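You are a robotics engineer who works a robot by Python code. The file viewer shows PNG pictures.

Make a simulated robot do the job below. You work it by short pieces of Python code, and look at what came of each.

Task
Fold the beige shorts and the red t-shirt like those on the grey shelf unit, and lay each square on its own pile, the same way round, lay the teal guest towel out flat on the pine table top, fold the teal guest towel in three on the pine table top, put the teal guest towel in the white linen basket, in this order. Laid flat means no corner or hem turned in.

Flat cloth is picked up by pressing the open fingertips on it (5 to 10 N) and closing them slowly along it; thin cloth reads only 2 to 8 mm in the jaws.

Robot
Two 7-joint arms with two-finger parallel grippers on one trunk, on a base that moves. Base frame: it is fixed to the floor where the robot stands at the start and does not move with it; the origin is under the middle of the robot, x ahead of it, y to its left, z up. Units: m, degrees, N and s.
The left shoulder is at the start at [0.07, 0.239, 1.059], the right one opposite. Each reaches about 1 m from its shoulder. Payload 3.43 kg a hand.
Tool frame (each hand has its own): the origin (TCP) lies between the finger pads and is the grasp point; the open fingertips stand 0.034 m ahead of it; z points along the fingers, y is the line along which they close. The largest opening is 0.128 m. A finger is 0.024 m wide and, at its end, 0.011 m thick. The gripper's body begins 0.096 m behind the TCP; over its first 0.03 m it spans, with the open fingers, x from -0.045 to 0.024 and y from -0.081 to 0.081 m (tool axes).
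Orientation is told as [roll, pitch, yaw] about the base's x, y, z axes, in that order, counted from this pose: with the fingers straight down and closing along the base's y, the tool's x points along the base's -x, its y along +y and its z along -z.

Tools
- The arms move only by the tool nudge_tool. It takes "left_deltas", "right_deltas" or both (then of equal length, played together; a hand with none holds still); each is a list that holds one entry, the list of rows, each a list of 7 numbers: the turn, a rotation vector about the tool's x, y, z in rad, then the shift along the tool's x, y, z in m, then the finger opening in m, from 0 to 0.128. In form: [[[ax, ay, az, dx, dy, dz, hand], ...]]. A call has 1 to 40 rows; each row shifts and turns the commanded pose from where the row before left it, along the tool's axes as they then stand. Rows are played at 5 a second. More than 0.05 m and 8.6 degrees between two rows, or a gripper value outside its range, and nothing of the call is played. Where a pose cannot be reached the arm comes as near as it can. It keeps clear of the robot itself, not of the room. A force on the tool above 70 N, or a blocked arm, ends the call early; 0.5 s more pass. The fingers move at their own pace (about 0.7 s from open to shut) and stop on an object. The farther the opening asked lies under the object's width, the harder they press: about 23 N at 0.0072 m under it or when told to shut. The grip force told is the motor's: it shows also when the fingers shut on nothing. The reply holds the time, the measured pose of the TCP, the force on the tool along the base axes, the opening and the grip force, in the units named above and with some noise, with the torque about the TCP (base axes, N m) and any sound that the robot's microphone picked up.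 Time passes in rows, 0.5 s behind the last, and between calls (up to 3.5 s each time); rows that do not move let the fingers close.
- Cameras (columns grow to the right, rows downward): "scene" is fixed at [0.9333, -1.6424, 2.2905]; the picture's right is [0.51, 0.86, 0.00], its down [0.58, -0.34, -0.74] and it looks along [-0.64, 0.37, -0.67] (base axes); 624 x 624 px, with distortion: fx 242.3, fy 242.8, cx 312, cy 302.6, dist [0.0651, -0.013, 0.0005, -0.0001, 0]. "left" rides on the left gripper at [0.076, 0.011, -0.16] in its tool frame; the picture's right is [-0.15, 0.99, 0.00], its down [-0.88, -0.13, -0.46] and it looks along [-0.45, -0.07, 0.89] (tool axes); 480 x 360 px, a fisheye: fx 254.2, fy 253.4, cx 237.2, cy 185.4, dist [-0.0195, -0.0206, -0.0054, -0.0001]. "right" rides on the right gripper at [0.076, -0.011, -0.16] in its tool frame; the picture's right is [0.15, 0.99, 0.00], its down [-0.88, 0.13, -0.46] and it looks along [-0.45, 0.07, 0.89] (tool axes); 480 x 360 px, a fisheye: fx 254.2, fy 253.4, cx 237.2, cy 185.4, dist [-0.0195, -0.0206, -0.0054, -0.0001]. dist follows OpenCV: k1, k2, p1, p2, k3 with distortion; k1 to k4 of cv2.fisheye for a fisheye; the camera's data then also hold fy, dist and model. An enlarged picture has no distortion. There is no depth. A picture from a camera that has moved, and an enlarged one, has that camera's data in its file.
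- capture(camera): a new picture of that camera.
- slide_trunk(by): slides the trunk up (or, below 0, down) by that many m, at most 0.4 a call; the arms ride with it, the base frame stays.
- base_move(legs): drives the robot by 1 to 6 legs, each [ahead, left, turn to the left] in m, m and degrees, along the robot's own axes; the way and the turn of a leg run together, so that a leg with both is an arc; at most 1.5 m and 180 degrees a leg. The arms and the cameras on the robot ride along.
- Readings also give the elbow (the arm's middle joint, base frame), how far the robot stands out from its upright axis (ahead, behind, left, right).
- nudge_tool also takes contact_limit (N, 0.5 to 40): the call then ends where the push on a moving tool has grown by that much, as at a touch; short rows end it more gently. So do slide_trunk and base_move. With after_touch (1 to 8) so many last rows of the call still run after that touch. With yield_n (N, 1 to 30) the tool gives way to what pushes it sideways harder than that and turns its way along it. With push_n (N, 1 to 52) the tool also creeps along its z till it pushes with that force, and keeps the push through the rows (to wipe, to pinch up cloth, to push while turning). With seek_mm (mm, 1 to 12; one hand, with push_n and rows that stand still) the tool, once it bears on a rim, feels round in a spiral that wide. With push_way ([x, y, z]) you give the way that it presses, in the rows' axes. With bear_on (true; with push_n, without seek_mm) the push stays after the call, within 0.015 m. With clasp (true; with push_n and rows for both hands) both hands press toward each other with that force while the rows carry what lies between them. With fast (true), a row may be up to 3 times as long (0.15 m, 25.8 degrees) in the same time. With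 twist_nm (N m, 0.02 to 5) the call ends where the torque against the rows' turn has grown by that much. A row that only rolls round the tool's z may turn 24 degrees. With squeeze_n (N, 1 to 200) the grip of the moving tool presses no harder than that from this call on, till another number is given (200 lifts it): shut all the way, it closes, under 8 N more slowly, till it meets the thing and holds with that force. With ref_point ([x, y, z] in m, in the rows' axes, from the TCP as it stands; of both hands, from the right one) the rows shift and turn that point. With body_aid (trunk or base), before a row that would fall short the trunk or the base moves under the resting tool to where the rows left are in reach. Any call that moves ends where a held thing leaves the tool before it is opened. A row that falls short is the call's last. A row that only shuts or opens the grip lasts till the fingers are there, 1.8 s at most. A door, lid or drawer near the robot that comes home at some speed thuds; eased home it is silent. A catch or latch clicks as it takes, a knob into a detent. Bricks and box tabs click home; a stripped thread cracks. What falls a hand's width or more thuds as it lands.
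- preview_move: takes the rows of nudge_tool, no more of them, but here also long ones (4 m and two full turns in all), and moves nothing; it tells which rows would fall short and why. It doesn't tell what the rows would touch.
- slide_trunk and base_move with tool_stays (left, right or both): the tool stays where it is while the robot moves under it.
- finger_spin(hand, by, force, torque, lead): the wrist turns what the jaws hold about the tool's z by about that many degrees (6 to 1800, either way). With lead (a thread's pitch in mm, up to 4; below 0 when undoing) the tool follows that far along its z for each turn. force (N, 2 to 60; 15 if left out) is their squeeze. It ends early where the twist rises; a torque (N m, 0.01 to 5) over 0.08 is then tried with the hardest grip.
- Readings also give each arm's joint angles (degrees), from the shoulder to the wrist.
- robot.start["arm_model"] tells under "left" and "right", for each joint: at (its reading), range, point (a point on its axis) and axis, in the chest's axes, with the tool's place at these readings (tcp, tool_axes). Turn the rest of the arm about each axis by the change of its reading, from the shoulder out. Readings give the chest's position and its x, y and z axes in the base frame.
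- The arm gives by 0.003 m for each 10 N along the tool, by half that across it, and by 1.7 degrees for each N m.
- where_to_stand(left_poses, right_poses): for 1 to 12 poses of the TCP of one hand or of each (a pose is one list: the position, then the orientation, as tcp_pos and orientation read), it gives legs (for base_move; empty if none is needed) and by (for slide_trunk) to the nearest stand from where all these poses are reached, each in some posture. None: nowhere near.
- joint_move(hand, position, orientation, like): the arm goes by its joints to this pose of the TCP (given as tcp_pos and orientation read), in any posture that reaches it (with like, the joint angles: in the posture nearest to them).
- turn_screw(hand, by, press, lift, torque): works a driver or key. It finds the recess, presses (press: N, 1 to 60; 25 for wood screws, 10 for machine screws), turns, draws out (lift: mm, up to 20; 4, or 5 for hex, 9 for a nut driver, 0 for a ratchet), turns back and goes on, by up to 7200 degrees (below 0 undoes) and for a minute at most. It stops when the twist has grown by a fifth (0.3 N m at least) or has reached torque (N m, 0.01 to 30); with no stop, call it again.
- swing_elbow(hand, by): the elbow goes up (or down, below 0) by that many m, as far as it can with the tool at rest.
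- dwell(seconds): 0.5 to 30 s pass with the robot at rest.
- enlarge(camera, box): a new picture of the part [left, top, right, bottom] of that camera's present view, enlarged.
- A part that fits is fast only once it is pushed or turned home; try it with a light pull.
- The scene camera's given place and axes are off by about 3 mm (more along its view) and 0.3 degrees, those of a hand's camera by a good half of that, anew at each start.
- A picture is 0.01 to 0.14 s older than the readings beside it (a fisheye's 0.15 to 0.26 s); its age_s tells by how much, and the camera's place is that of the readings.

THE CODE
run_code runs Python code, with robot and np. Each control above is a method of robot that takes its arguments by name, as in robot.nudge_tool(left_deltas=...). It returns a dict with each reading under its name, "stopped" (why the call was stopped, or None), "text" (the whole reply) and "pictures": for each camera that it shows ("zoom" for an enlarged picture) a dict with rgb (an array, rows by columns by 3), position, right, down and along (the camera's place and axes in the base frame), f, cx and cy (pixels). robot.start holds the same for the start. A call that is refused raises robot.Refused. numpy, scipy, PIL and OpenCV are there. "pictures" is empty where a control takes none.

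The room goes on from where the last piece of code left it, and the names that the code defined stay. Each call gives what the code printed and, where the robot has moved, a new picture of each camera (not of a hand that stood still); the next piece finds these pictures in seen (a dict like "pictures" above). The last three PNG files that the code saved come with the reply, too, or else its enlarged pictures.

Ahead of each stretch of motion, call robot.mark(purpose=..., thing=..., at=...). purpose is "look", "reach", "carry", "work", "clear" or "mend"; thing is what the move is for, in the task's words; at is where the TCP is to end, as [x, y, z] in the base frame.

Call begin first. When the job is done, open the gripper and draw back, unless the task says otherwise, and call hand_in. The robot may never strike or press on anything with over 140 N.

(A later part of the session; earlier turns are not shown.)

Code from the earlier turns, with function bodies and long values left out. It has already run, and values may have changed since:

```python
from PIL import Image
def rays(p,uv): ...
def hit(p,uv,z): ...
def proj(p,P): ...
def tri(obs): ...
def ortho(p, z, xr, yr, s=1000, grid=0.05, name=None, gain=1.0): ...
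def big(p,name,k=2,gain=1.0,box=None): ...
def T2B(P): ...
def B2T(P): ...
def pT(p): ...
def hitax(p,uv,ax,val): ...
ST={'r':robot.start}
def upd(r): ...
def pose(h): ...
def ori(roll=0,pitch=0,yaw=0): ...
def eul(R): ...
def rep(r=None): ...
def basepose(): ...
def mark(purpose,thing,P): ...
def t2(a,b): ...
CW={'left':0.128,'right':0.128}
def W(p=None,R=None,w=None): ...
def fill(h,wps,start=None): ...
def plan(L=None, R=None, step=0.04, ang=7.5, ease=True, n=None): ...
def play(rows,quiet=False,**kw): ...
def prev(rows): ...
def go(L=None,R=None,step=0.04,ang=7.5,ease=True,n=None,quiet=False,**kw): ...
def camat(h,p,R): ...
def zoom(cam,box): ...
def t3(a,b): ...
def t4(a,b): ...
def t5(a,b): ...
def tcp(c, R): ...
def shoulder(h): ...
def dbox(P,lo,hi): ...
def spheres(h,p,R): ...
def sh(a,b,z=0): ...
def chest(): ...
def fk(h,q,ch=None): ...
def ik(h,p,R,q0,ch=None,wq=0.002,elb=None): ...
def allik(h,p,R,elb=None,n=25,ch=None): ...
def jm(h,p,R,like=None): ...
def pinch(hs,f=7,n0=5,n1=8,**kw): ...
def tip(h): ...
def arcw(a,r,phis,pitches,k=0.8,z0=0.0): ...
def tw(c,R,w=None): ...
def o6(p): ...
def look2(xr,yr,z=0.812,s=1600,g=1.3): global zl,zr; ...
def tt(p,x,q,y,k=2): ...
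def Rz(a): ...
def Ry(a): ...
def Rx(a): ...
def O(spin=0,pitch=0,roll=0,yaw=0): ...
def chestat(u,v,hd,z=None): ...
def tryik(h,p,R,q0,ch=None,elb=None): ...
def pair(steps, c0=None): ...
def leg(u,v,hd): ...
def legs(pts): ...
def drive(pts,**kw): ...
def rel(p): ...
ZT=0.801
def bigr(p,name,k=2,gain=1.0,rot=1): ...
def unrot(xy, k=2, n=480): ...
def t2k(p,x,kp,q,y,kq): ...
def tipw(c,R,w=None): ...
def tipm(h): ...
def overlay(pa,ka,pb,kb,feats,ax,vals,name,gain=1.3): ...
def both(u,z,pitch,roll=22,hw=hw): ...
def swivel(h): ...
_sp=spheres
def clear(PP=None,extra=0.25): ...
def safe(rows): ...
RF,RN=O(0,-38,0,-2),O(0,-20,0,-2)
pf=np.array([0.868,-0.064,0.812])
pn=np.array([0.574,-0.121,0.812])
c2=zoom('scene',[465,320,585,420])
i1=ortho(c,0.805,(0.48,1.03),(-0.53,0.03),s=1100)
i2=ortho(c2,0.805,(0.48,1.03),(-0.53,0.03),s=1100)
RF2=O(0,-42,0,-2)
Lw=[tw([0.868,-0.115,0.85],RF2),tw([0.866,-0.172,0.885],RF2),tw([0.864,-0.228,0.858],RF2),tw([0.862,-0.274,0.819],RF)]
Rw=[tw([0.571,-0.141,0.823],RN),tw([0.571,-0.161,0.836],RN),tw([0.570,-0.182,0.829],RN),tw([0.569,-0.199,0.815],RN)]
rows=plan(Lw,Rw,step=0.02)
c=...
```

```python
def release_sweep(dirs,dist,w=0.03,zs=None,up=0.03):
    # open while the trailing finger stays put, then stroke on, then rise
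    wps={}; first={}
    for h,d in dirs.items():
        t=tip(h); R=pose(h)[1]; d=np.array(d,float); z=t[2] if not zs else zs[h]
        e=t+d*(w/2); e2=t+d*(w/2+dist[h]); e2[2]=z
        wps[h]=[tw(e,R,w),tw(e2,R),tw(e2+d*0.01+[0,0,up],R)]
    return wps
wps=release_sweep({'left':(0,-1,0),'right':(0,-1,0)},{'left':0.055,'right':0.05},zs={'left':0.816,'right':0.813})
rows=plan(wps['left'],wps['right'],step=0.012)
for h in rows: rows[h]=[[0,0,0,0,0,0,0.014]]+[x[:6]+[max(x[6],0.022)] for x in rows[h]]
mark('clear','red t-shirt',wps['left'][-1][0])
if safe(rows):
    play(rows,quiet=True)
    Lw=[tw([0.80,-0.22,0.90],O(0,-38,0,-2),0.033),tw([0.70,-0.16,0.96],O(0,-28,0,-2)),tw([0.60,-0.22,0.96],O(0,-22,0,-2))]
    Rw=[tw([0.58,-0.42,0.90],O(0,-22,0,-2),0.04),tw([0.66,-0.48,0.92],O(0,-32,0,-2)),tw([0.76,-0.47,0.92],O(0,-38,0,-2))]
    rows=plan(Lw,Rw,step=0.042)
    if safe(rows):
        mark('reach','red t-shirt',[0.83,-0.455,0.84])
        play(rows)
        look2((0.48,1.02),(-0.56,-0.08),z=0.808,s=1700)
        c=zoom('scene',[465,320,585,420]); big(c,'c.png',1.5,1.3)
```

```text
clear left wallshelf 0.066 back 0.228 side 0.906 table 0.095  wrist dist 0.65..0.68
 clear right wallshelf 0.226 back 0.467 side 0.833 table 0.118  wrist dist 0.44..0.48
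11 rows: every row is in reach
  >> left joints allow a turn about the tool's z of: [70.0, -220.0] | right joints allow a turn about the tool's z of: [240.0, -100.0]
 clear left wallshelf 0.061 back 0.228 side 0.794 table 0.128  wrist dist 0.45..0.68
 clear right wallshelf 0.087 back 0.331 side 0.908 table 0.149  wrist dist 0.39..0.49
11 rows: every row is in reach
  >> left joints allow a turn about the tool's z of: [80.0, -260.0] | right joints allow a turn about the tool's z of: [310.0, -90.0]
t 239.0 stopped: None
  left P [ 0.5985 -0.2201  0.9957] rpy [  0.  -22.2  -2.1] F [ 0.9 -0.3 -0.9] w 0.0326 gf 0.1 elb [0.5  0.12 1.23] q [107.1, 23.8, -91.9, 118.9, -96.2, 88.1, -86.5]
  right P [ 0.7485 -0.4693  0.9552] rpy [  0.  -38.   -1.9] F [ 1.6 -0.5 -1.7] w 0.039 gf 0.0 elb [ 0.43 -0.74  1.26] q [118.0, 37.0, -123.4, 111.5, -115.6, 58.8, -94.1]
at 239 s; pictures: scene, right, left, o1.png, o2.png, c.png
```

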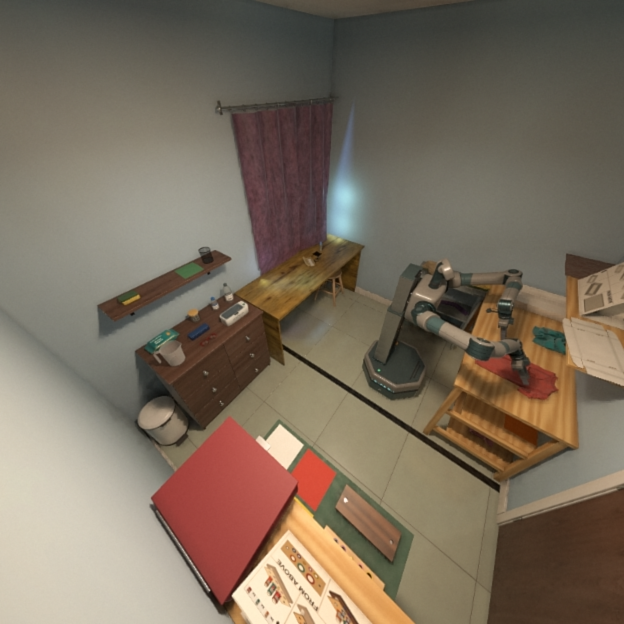

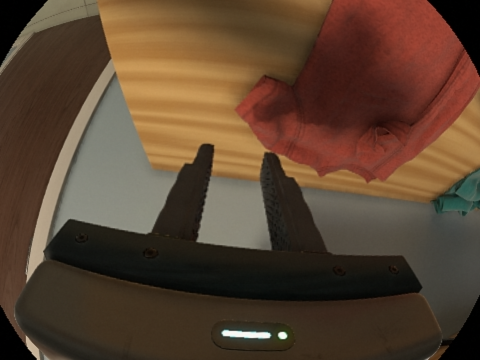

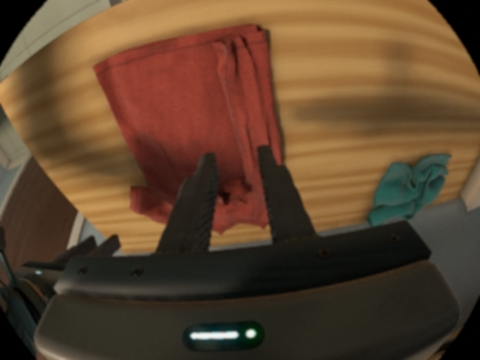

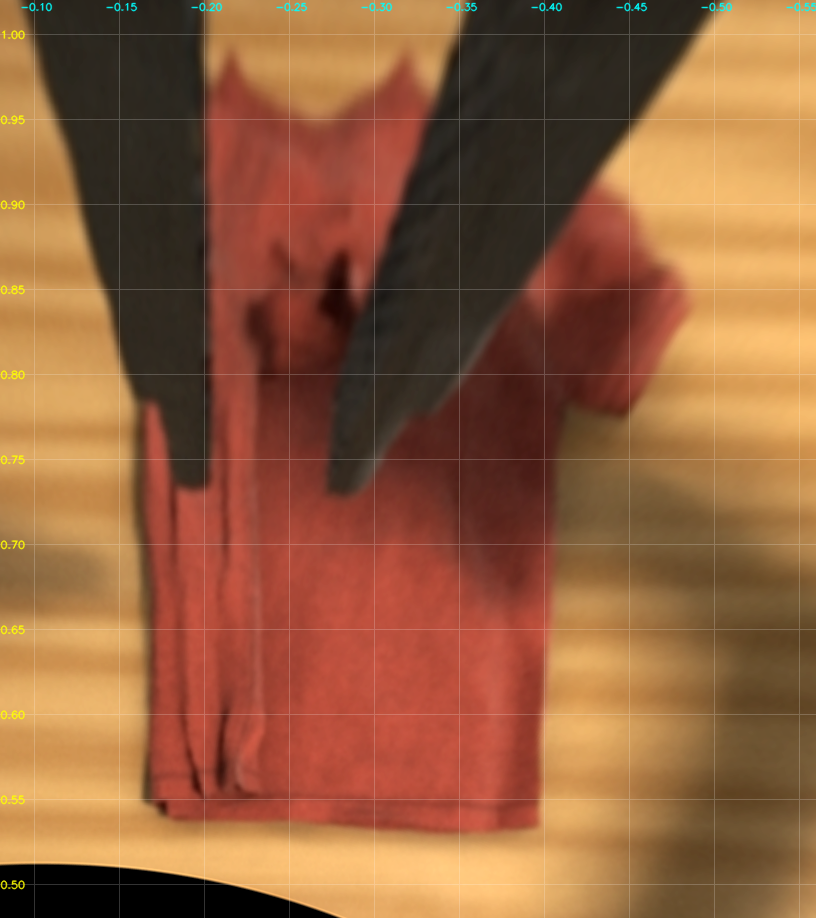

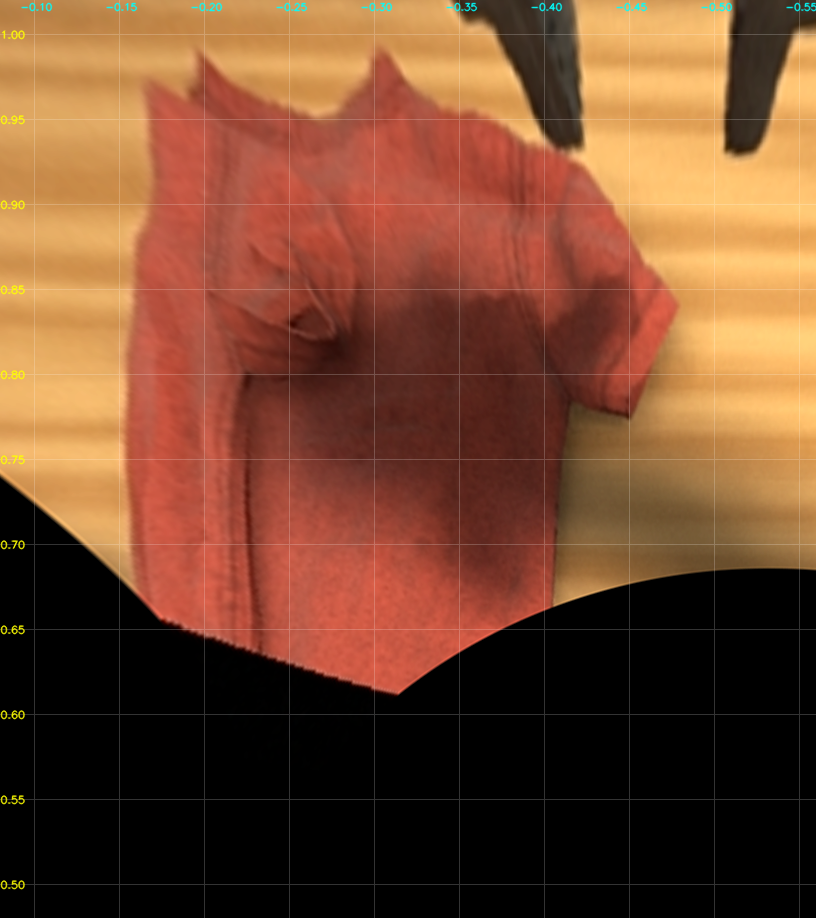

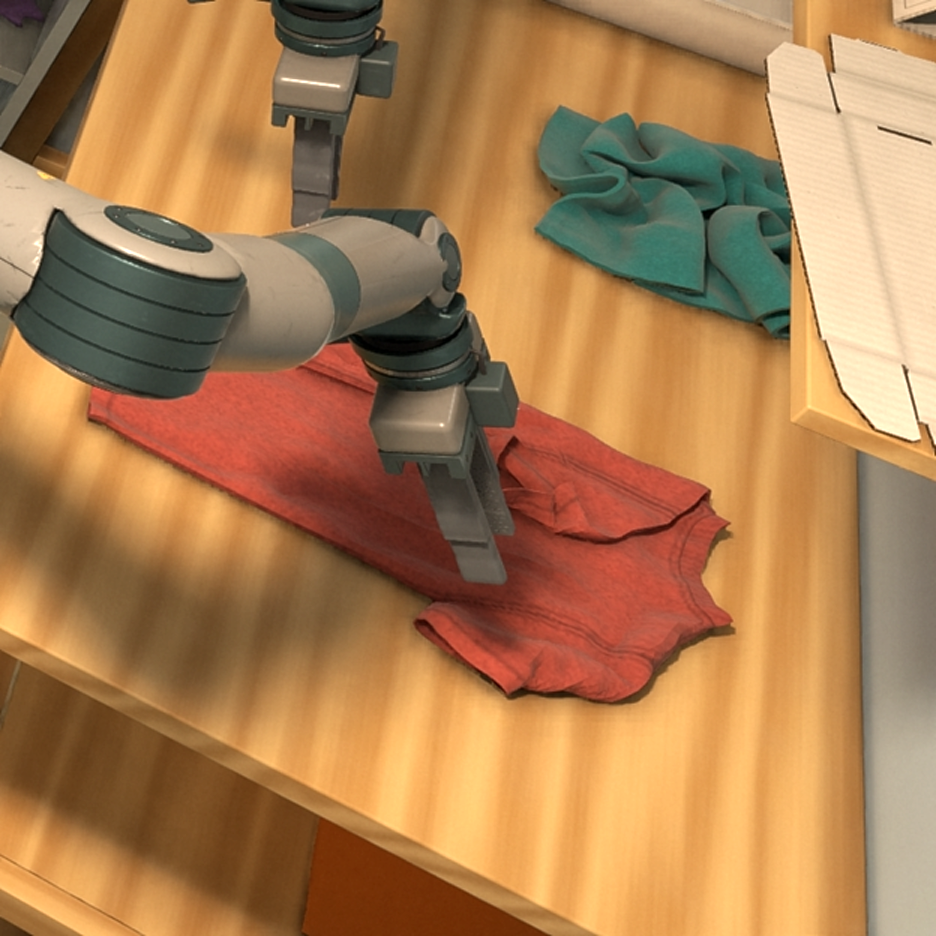

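```python
a=zoom('right',[335,100,435,190]); big(a,'a.png',2.0,1.6)
b=zoom('left',[200,160,280,240]); big(b,'b.png',2.0,1.8)
c=zoom('scene',[515,360,560,400]); big(c,'c.png',1.5,1.3)
```

```text
at 239 s; pictures: a.png, b.png, c.png
```

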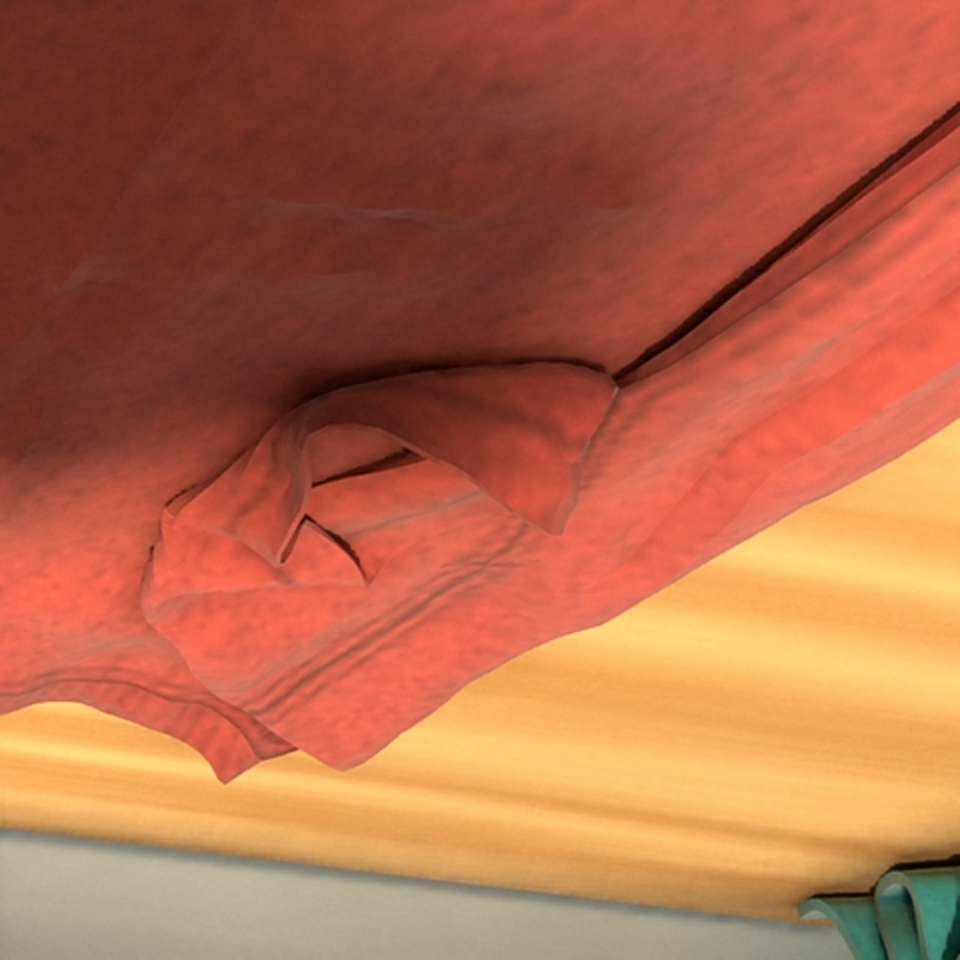

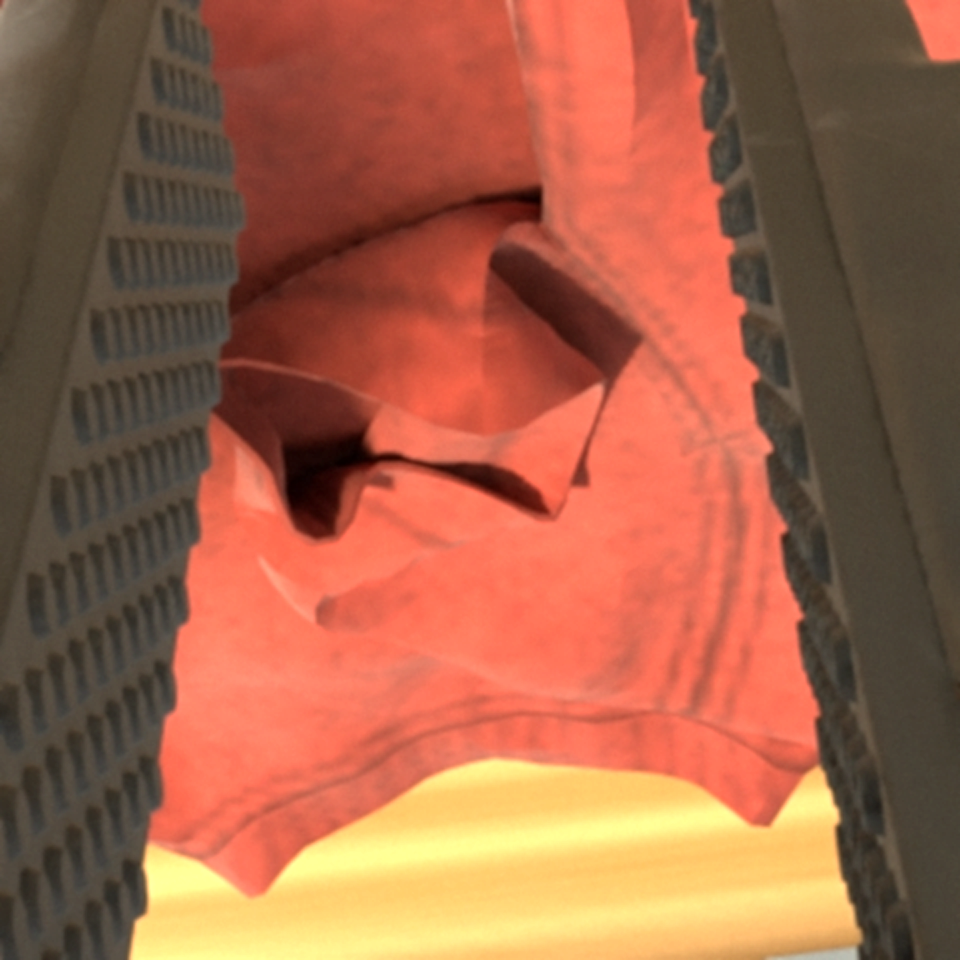

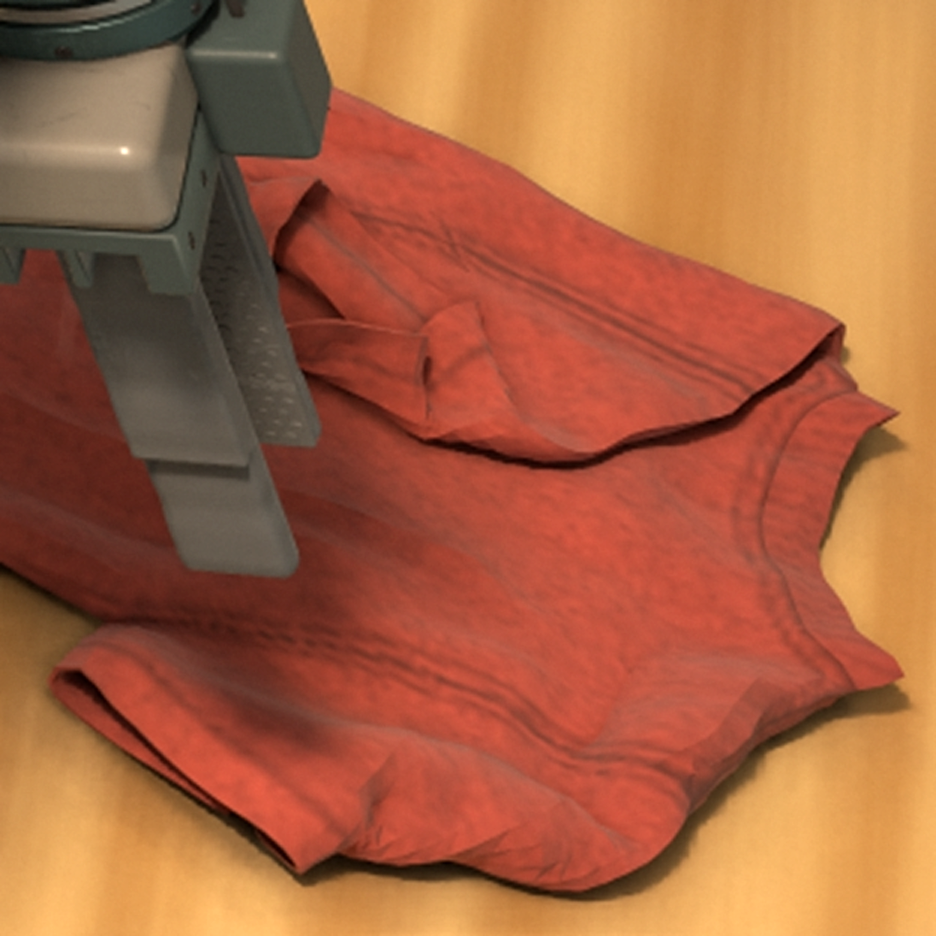

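```python
RFs=O(0,-30,0,-2)
Rw=[tw([0.84,-0.33,0.885],O(0,-38,0,-2),0.02),tw([0.885,-0.228,0.845],RFs,0.016),tw([0.876,-0.228,0.8155],RFs),tw([0.835,-0.275,0.814],RFs),tw([0.80,-0.325,0.812],RFs),tw([0.80,-0.36,0.85],RF,0.03),tw([0.80,-0.44,0.875],RF,0.04)]
rows=plan(None,Rw,step=0.024)
if safe(rows):
    mark('mend','red t-shirt',Rw[4][0])
    play(rows)
    look2((0.48,1.02),(-0.56,-0.08),z=0.808,s=1700)
```

```text
clear right wallshelf 0.025 back 0.184 side 0.861 table 0.111  wrist dist 0.49..0.70
25 rows: every row is in reach
  >> right joints allow a turn about the tool's z of: [320.0, -90.0]
t 244.4 stopped: None
  left P [ 0.5989 -0.2202  0.9955] rpy [  0.  -22.2  -2.1] F [ 0.9 -0.3 -1.1] w 0.0326 gf 0.1 elb [0.5  0.12 1.23] q [107.8, 23.7, -92.7, 118.8, -95.9, 87.3, -86.5]
  right P [ 0.7883 -0.4392  0.9092] rpy [ -0.1 -38.1  -2.1] F [ 1.6  0.3 -2.3] w 0.0401 gf 0.0 elb [ 0.47 -0.69  1.24] q [112.3, 30.4, -124.4, 103.1, -118.2, 55.3, -92.0]
at 244 s; pictures: scene, right, o1.png, o2.png
```

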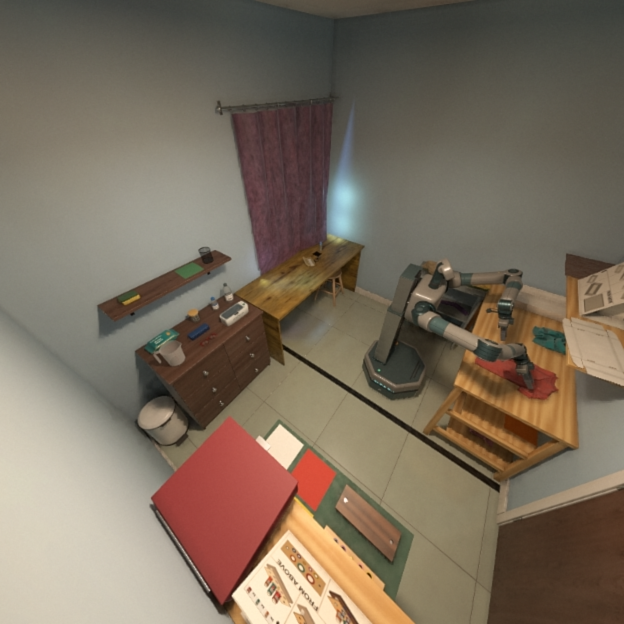

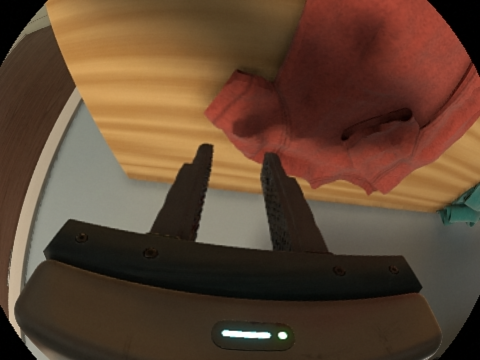

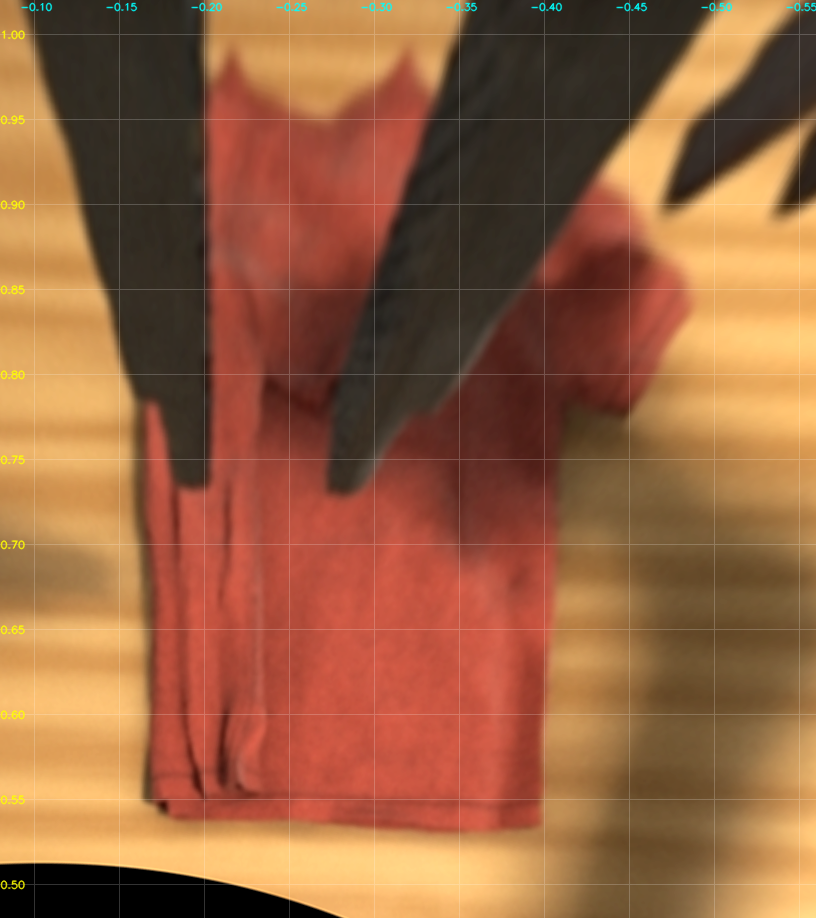

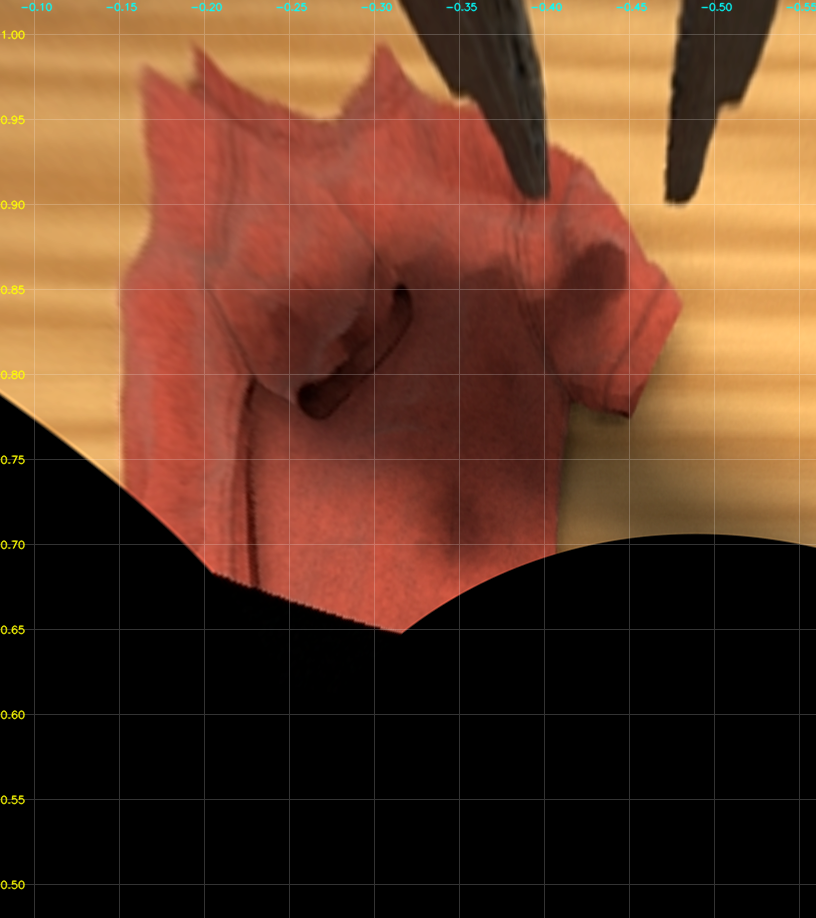

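```python
pf=np.array([0.838,-0.453,0.812]); pn=np.array([0.557,-0.379,0.812])
rows=plan([tw(pn+[0,0.07,0.09],RN,0.033),tw(pn+[0,0.005,0.025],RN),tw(pn,RN)],[tw(pf+[-0.025,0.005,0.05],RF,0.038),tw(pf+[-0.008,0,0.02],RF),tw(pf,RF)],step=0.035)
if safe(rows):
    mark('reach','red t-shirt',tcp(pf,RF))
    play(rows,quiet=True)
    mark('work','red t-shirt',[0.84,-0.23,0.85])
    pinch(['left','right'],f=7,n0=4,n1=6); print(tip('left'),tip('right'))
    if min(ST['r']['left_width'],ST['r']['right_width'])>0.0015:
        Rw=[tw([0.843,-0.405,0.85],RF2),tw([0.848,-0.347,0.888],RF2),tw([0.850,-0.285,0.862],RF2),tw([0.850,-0.232,0.826],RF)]
        Lw=[tw([0.557,-0.361,0.823],RN),tw([0.557,-0.342,0.836],RN),tw([0.558,-0.322,0.829],RN),tw([0.559,-0.305,0.815],RN)]
        rows=plan(Lw,Rw,step=0.02)
        if safe(rows):
            play(rows)
            c=zoom('scene',[465,320,585,420]); big(c,'c.png',1.5,1.3)
            look2((0.48,1.02),(-0.50,-0.08),z=0.81,s=1500)
```

```text
clear left wallshelf 0.157 back 0.442 side 0.854 table 0.119  wrist dist 0.45..0.51
 clear right wallshelf 0.085 back 0.253 side 1.072 table 0.092  wrist dist 0.53..0.58
8 rows: every row is in reach
  >> left joints allow a turn about the tool's z of: [100.0, -260.0] | right joints allow a turn about the tool's z of: [320.0, -90.0]
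  >> left joints allow a turn about the tool's z of: [100.0, -260.0] | right joints allow a turn about the tool's z of: [320.0, -90.0]
t 255.6 stopped: None
  left P [ 0.5543 -0.3784  0.8382] rpy [  0.2 -20.1  -2. ] F [ 0.9 -0.4  6.9] w 0.0052 gf 4.2 elb [ 0.54 -0.05  1.13] q [94.4, 0.1, -101.6, 108.2, -108.9, 83.9, -71.0]
  right P [ 0.8291 -0.4511  0.8364] rpy [  0.4 -38.3  -1.9] F [0.4 1.8 7.1] w 0.0065 gf 5.2 elb [ 0.49 -0.68  1.18] q [103.3, 28.8, -124.8, 93.0, -123.1, 49.1, -94.2]
[ 0.5547 -0.3783  0.8021] [ 0.8408 -0.4513  0.8023]
 clear left wallshelf 0.240 back 0.477 side 0.939 table 0.108  wrist dist 0.46..0.51
 clear right wallshelf 0.061 back 0.241 side 0.864 table 0.082  wrist dist 0.57..0.65
15 rows: every row is in reach
  >> left joints allow a turn about the tool's z of: [100.0, -260.0] | right joints allow a turn about the tool's z of: [300.0, -80.0]
t 259.8 stopped: None
  left P [ 0.5594 -0.3048  0.8476] rpy [ -0.2 -19.5  -1.8] F [ 1.1 -0.9 -0.2] w 0.0044 gf 2.4 elb [0.54 0.02 1.14] q [95.6, 10.2, -101.7, 117.2, -109.2, 83.4, -72.2]
  right P [ 0.8399 -0.2335  0.8536] rpy [ -0.6 -37.6  -1.8] F [ 1.1 -0.2 -1.9] w 0.0062 gf 5.1 elb [ 0.54 -0.5   1.17] q [100.4, 3.8, -118.2, 76.3, -114.1, 58.8, -91.8]
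at 261 s; pictures: scene, right, left, c.png, o1.png, o2.png
```

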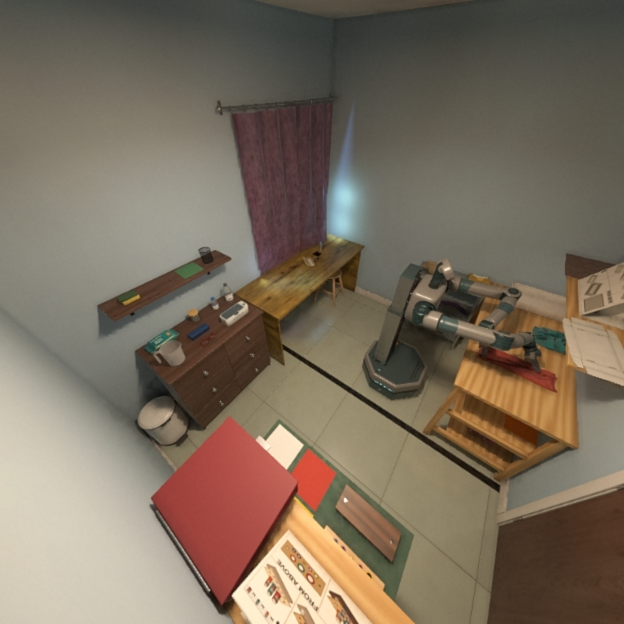

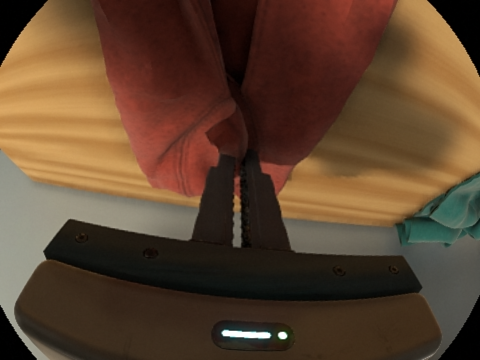

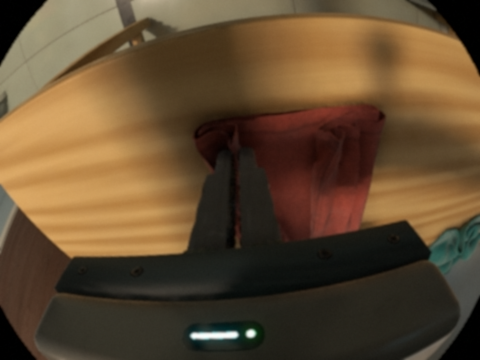

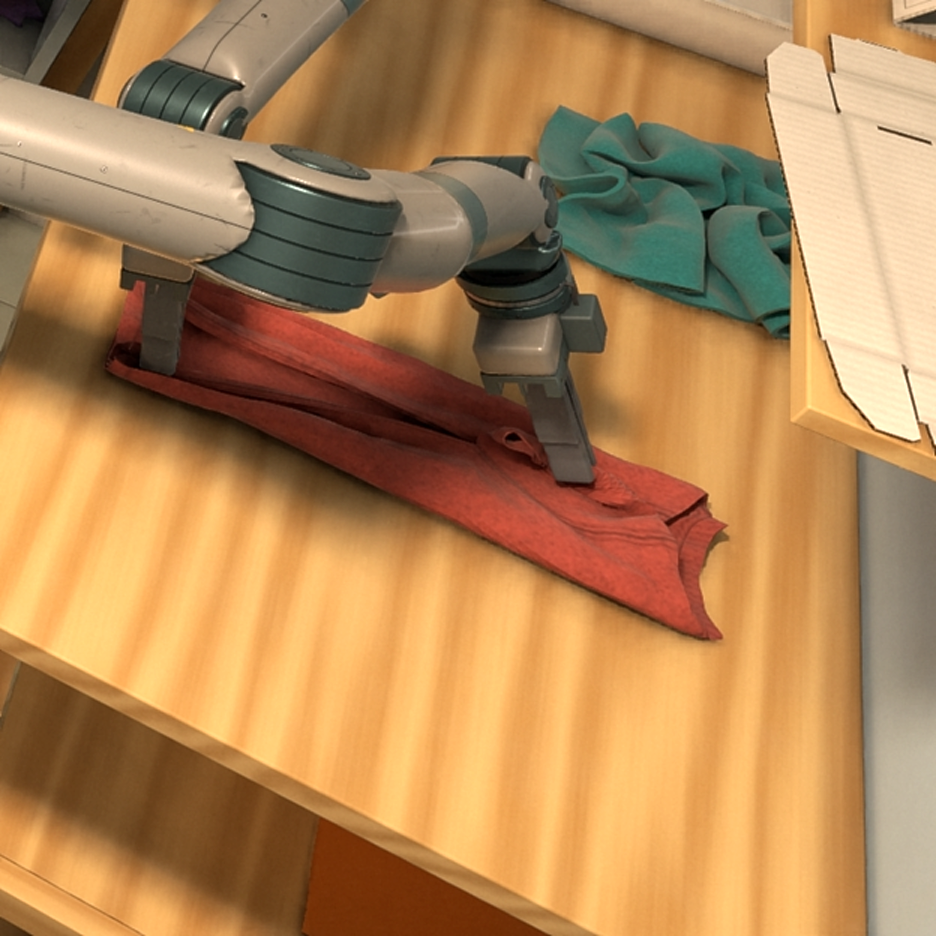

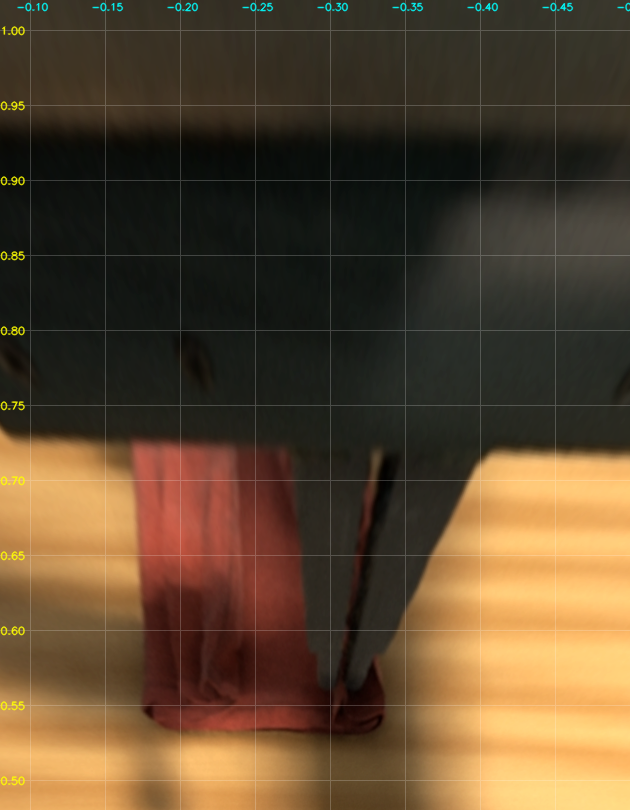

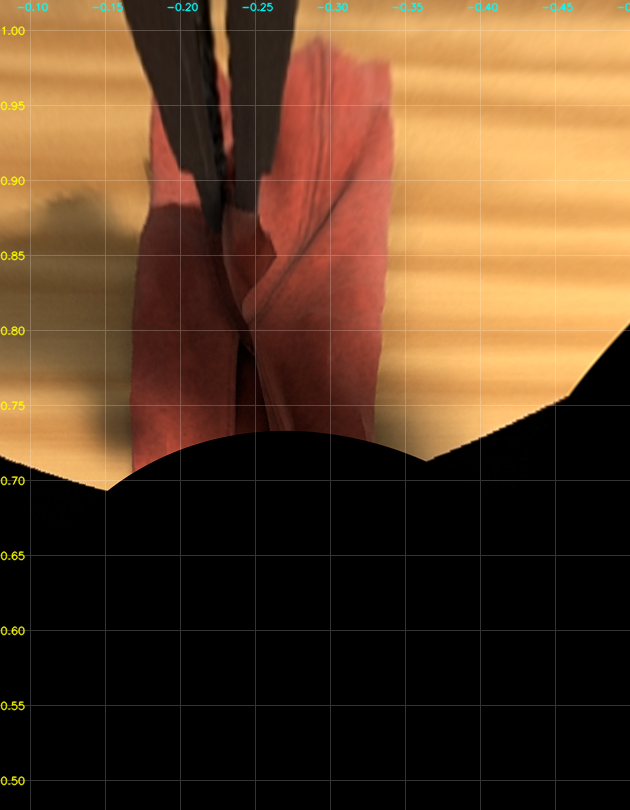

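```python
def pinch(hs,f=7,n0=4,n1=5,**kw):
    way=np.mean([pose(h)[1].T@np.array([0,0,-1.]) for h in hs],0); way/=np.linalg.norm(way)
    rows={h:[[0,0,0,0,0,0,CW[h]]]*n0+[[0,0,0,0,0,0,float(w)] for w in np.linspace(CW[h],0.016,n1+1)[1:]]+[[0,0,0,0,0,0,0.0]]*3 for h in hs}
    return play(rows,push_n=f,push_way=[float(x) for x in way],**kw)
mark('work','red t-shirt',[0.84,-0.255,0.85])
Rw=[tw([0.850,-0.252,0.842],RF),tw([0.850,-0.258,0.824],RF)]
Lw=[tw([0.559,-0.310,0.819],RN),tw([0.559,-0.312,0.814],RN)]
play(plan(Lw,Rw,step=0.012),quiet=True)
t=tip('right'); t2=tip('left')
Rw=[tw(t+[0,0.012,-0.002],RF,0.026),tw([0.842,-0.205,0.821],RF),tw([0.835,-0.175,0.821],RF),tw([0.82,-0.17,0.86],RF)]
Lw=[tw(t2+[0,0.012,-0.001],RN,0.026),tw([0.56,-0.272,0.813],RN),tw([0.56,-0.250,0.814],RN),tw([0.56,-0.245,0.85],RN)]
rows=plan(Lw,Rw,step=0.013)
for h in rows: rows[h]=[[0,0,0,0,0,0,0.016]]+[x[:6]+[max(x[6],0.022)] for x in rows[h]]
mark('clear','red t-shirt',Rw[-1][0])
if safe(rows):
    play(rows,quiet=True)
    Lw=[tw([0.55,-0.17,0.90],O(0,-20,0,-2),0.04),tw([0.56,-0.12,0.94],O(0,-20,-8,-2))]
    Rw=[tw([0.77,-0.30,0.92],O(0,-34,0,-2),0.04),tw([0.64,-0.39,0.96],O(0,-25,8,-2))]
    rows=plan(Lw,Rw,step=0.042)
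    if safe(rows):
        mark('reach','red t-shirt',[0.56,-0.31,0.84])
        play(rows)
        look2((0.48,1.02),(-0.45,-0.08),z=0.812,s=1700)
        c=zoom('scene',[465,320,585,420]); big(c,'c.png',1.5,1.3)
```

```text
>> left joints allow a turn about the tool's z of: [100.0, -260.0] | right joints allow a turn about the tool's z of: [300.0, -90.0]
 clear left wallshelf 0.233 back 0.476 side 0.879 table 0.119  wrist dist 0.43..0.47
 clear right wallshelf 0.082 back 0.241 side 0.802 table 0.101  wrist dist 0.63..0.66
12 rows: every row is in reach
  >> left joints allow a turn about the tool's z of: [100.0, -260.0] | right joints allow a turn about the tool's z of: [290.0, -80.0]
 clear left wallshelf 0.194 back 0.475 side 0.734 table 0.156  wrist dist 0.38..0.43
 clear right wallshelf 0.068 back 0.271 side 0.802 table 0.140  wrist dist 0.44..0.65
9 rows: every row is in reach
  >> left joints allow a turn about the tool's z of: [80.0, -260.0] | right joints allow a turn about the tool's z of: [260.0, -80.0]
t 269.1 stopped: None
  left P [ 0.5601 -0.1155  0.9761] rpy [ -8.1 -19.9   0.3] F [ 0.6 -1.  -1.1] w 0.0387 gf 0.0 elb [0.43 0.25 1.2 ] q [106.4, 43.8, -93.0, 132.0, -95.5, 79.7, -91.3]
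  right P [ 0.6358 -0.3947  0.9955] rpy [  8.9 -24.6  -5.6] F [ 1.6  0.6 -1.1] w 0.0382 gf 0.1 elb [ 0.43 -0.74  1.28] q [120.3, 37.4, -111.5, 121.3, -95.8, 65.7, -91.0]
at 269 s; pictures: scene, right, left, o1.png, o2.png, c.png
```

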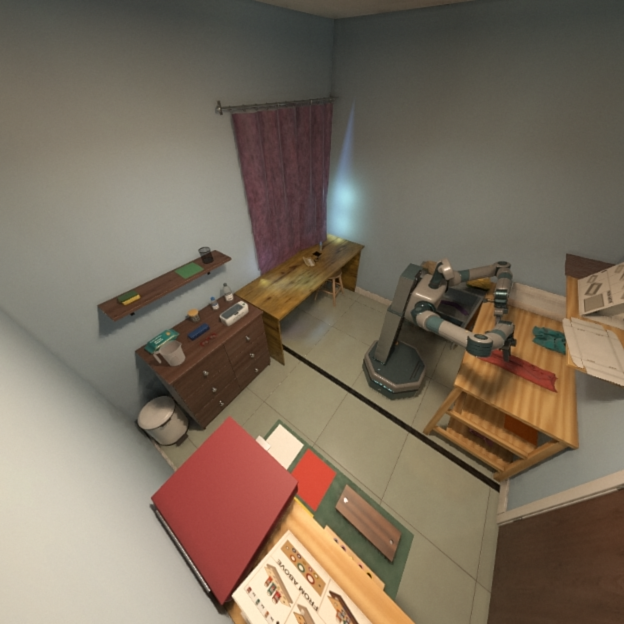

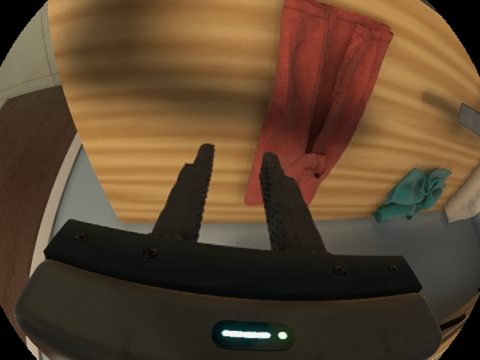

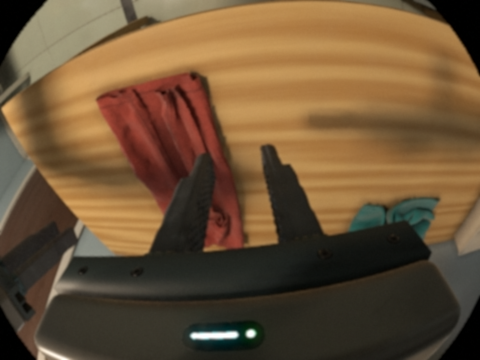

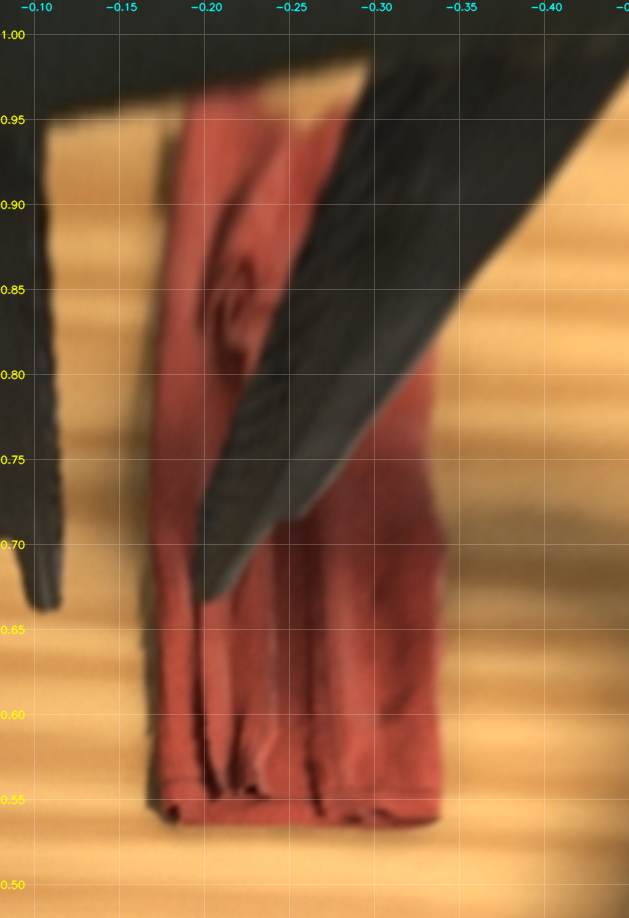

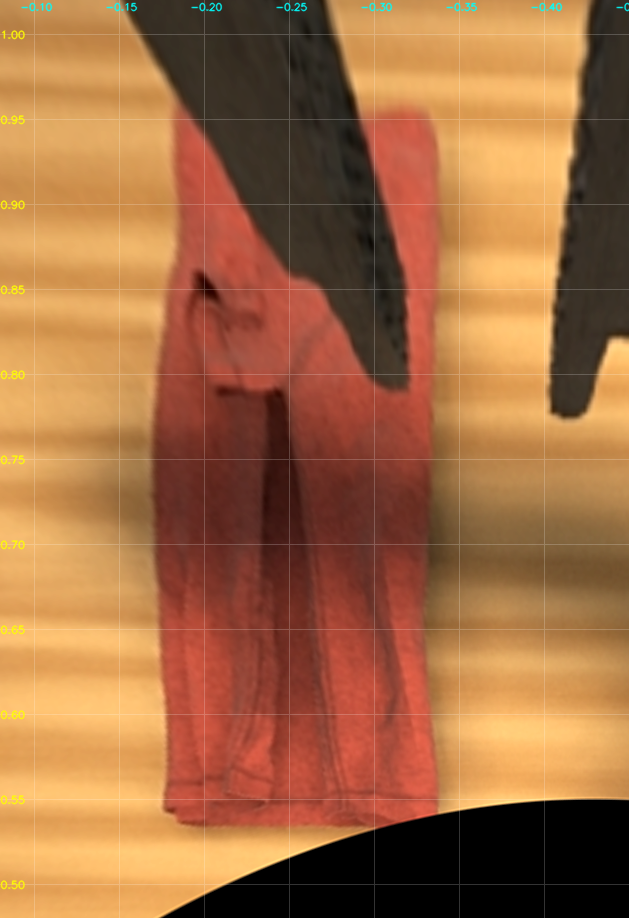

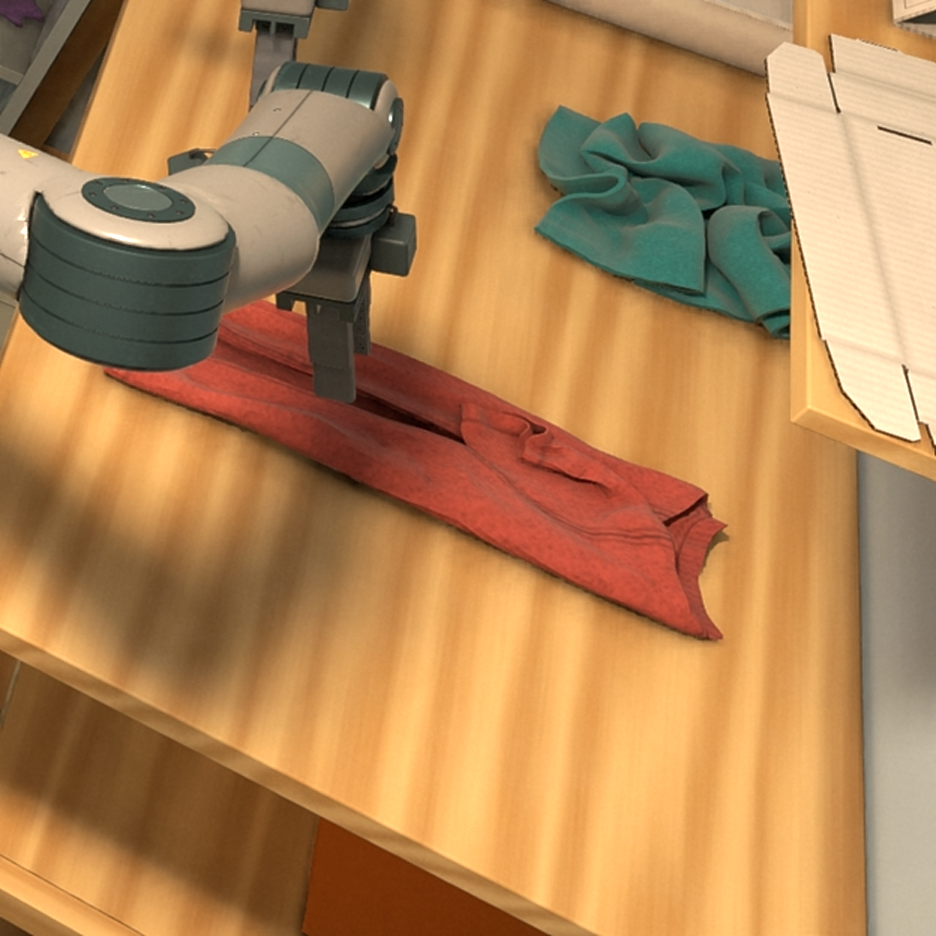

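```python
RLc=O(180,-44,0,-66); RRc=O(-180,-44,0,66)
cl=np.array([0.922,-0.207,0.822]); cr=np.array([0.922,-0.313,0.822])
Lw=[tw([0.66,-0.13,0.94],O(60,-28,0,-22),0.045),tw([0.78,-0.16,0.91],O(120,-40,0,-44),0.05),tw(cl+[-0.02,0.01,0.035],RLc,0.05)]
Rw=[tw([0.70,-0.39,0.94],O(-60,-30,0,22),0.045),tw([0.79,-0.36,0.91],O(-120,-40,0,44),0.05),tw(cr+[-0.02,-0.01,0.035],RRc,0.05)]
rows=plan(Lw,Rw,ang=8.3); safe(rows)
for h,c_,R_ in (('left',cl,RLc),('right',cr,RRc)):
    print(np.linalg.norm(tcp(c_,R_)-0.236*R_[:,2]-shoulder(h)))
```

```text
clear left wallshelf 0.025 back 0.109 side 0.696 table 0.125  wrist dist 0.38..0.72
 clear right wallshelf 0.025 back 0.109 side 1.044 table 0.125  wrist dist 0.44..0.72
17 rows: every row is in reach
0.7410371500367752
0.7421618824731003
at 269 s; pictures: scene
```

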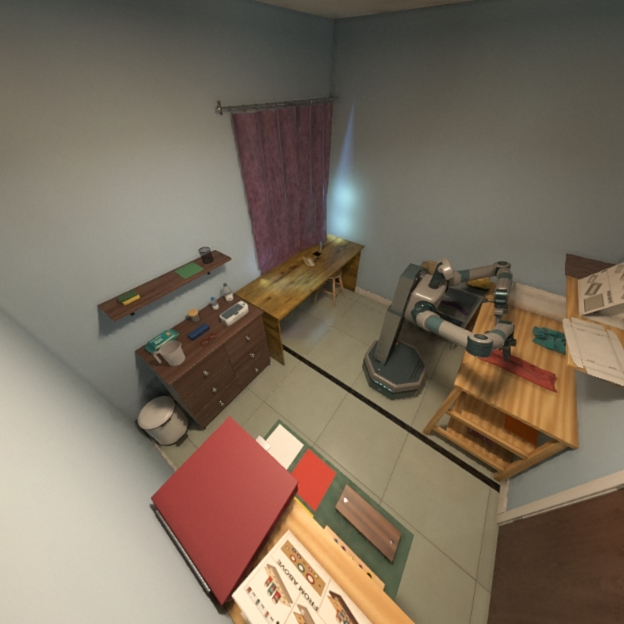

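```python
mark('reach','red t-shirt',tcp(cr,RRc))
drive([(0.12,-0.26,0)])
RLc=O(180,-40,0,-76); RRc=O(-180,-40,0,76)
Lw=[tw([0.72,-0.14,0.925],O(60,-30,0,-25),0.045),tw([0.80,-0.17,0.89],O(120,-40,0,-50),0.05),tw(cl+[-0.02,0.008,0.028],RLc,0.05)]
Rw=[tw([0.75,-0.38,0.925],O(-60,-32,0,25),0.045),tw([0.81,-0.35,0.89],O(-120,-40,0,50),0.05),tw(cr+[-0.02,-0.008,0.028],RRc,0.05)]
rows=plan(Lw,Rw,ang=8.3)
if safe(rows):
    play(rows)
    look2((0.72,1.02),(-0.42,-0.10),z=0.815,s=2600)
    c=zoom('scene',[465,320,585,420]); big(c,'c.png',1.5,1.3)
```

```text
t 270.9 stopped: None
  left P [ 0.6355 -0.113   0.9767] rpy [ -8.1 -19.9   0.6] F [ 1.2  0.2 -0.8] w 0.0387 gf 0.0 elb [0.51 0.25 1.2 ] q [106.4, 43.8, -93.0, 132.0, -95.5, 79.8, -91.3]
  right P [ 0.7128 -0.391   0.996 ] rpy [  8.8 -24.6  -5.3] F [ 0.9 -0.  -0.4] w 0.0382 gf 0.1 elb [ 0.51 -0.73  1.28] q [120.4, 37.3, -111.5, 121.2, -95.7, 65.7, -91.0]
base [ 0.123 -0.259  0.2  ]
 clear left wallshelf 0.029 back 0.087 side 0.702 table 0.124  wrist dist 0.38..0.68
 clear right wallshelf 0.018 back 0.087 side 1.041 table 0.124  wrist dist 0.44..0.67
16 rows: every row is in reach
  >> left joints allow a turn about the tool's z of: [130.0, -250.0] | right joints allow a turn about the tool's z of: [250.0, -130.0]
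t 275.4 stopped: None
  left P [ 0.8998 -0.1858  0.8834] rpy [  0.1  40.  103.9] F [1.2 1.2 0.1] w 0.0507 gf 0.1 elb [0.58 0.15 1.05] q [80.9, 27.3, -78.2, 68.1, -74.8, 62.4, -42.4]
  right P [ 0.899  -0.3331  0.8833] rpy [   0.1   40.  -103.7] F [-0.6 -0.7  2.6] w 0.0492 gf 0.1 elb [ 0.58 -0.67  1.09] q [88.4, 28.6, -93.4, 68.9, -62.5, 54.4, -45.7]
at 275 s; pictures: scene, right, left, o1.png, o2.png, c.png
```

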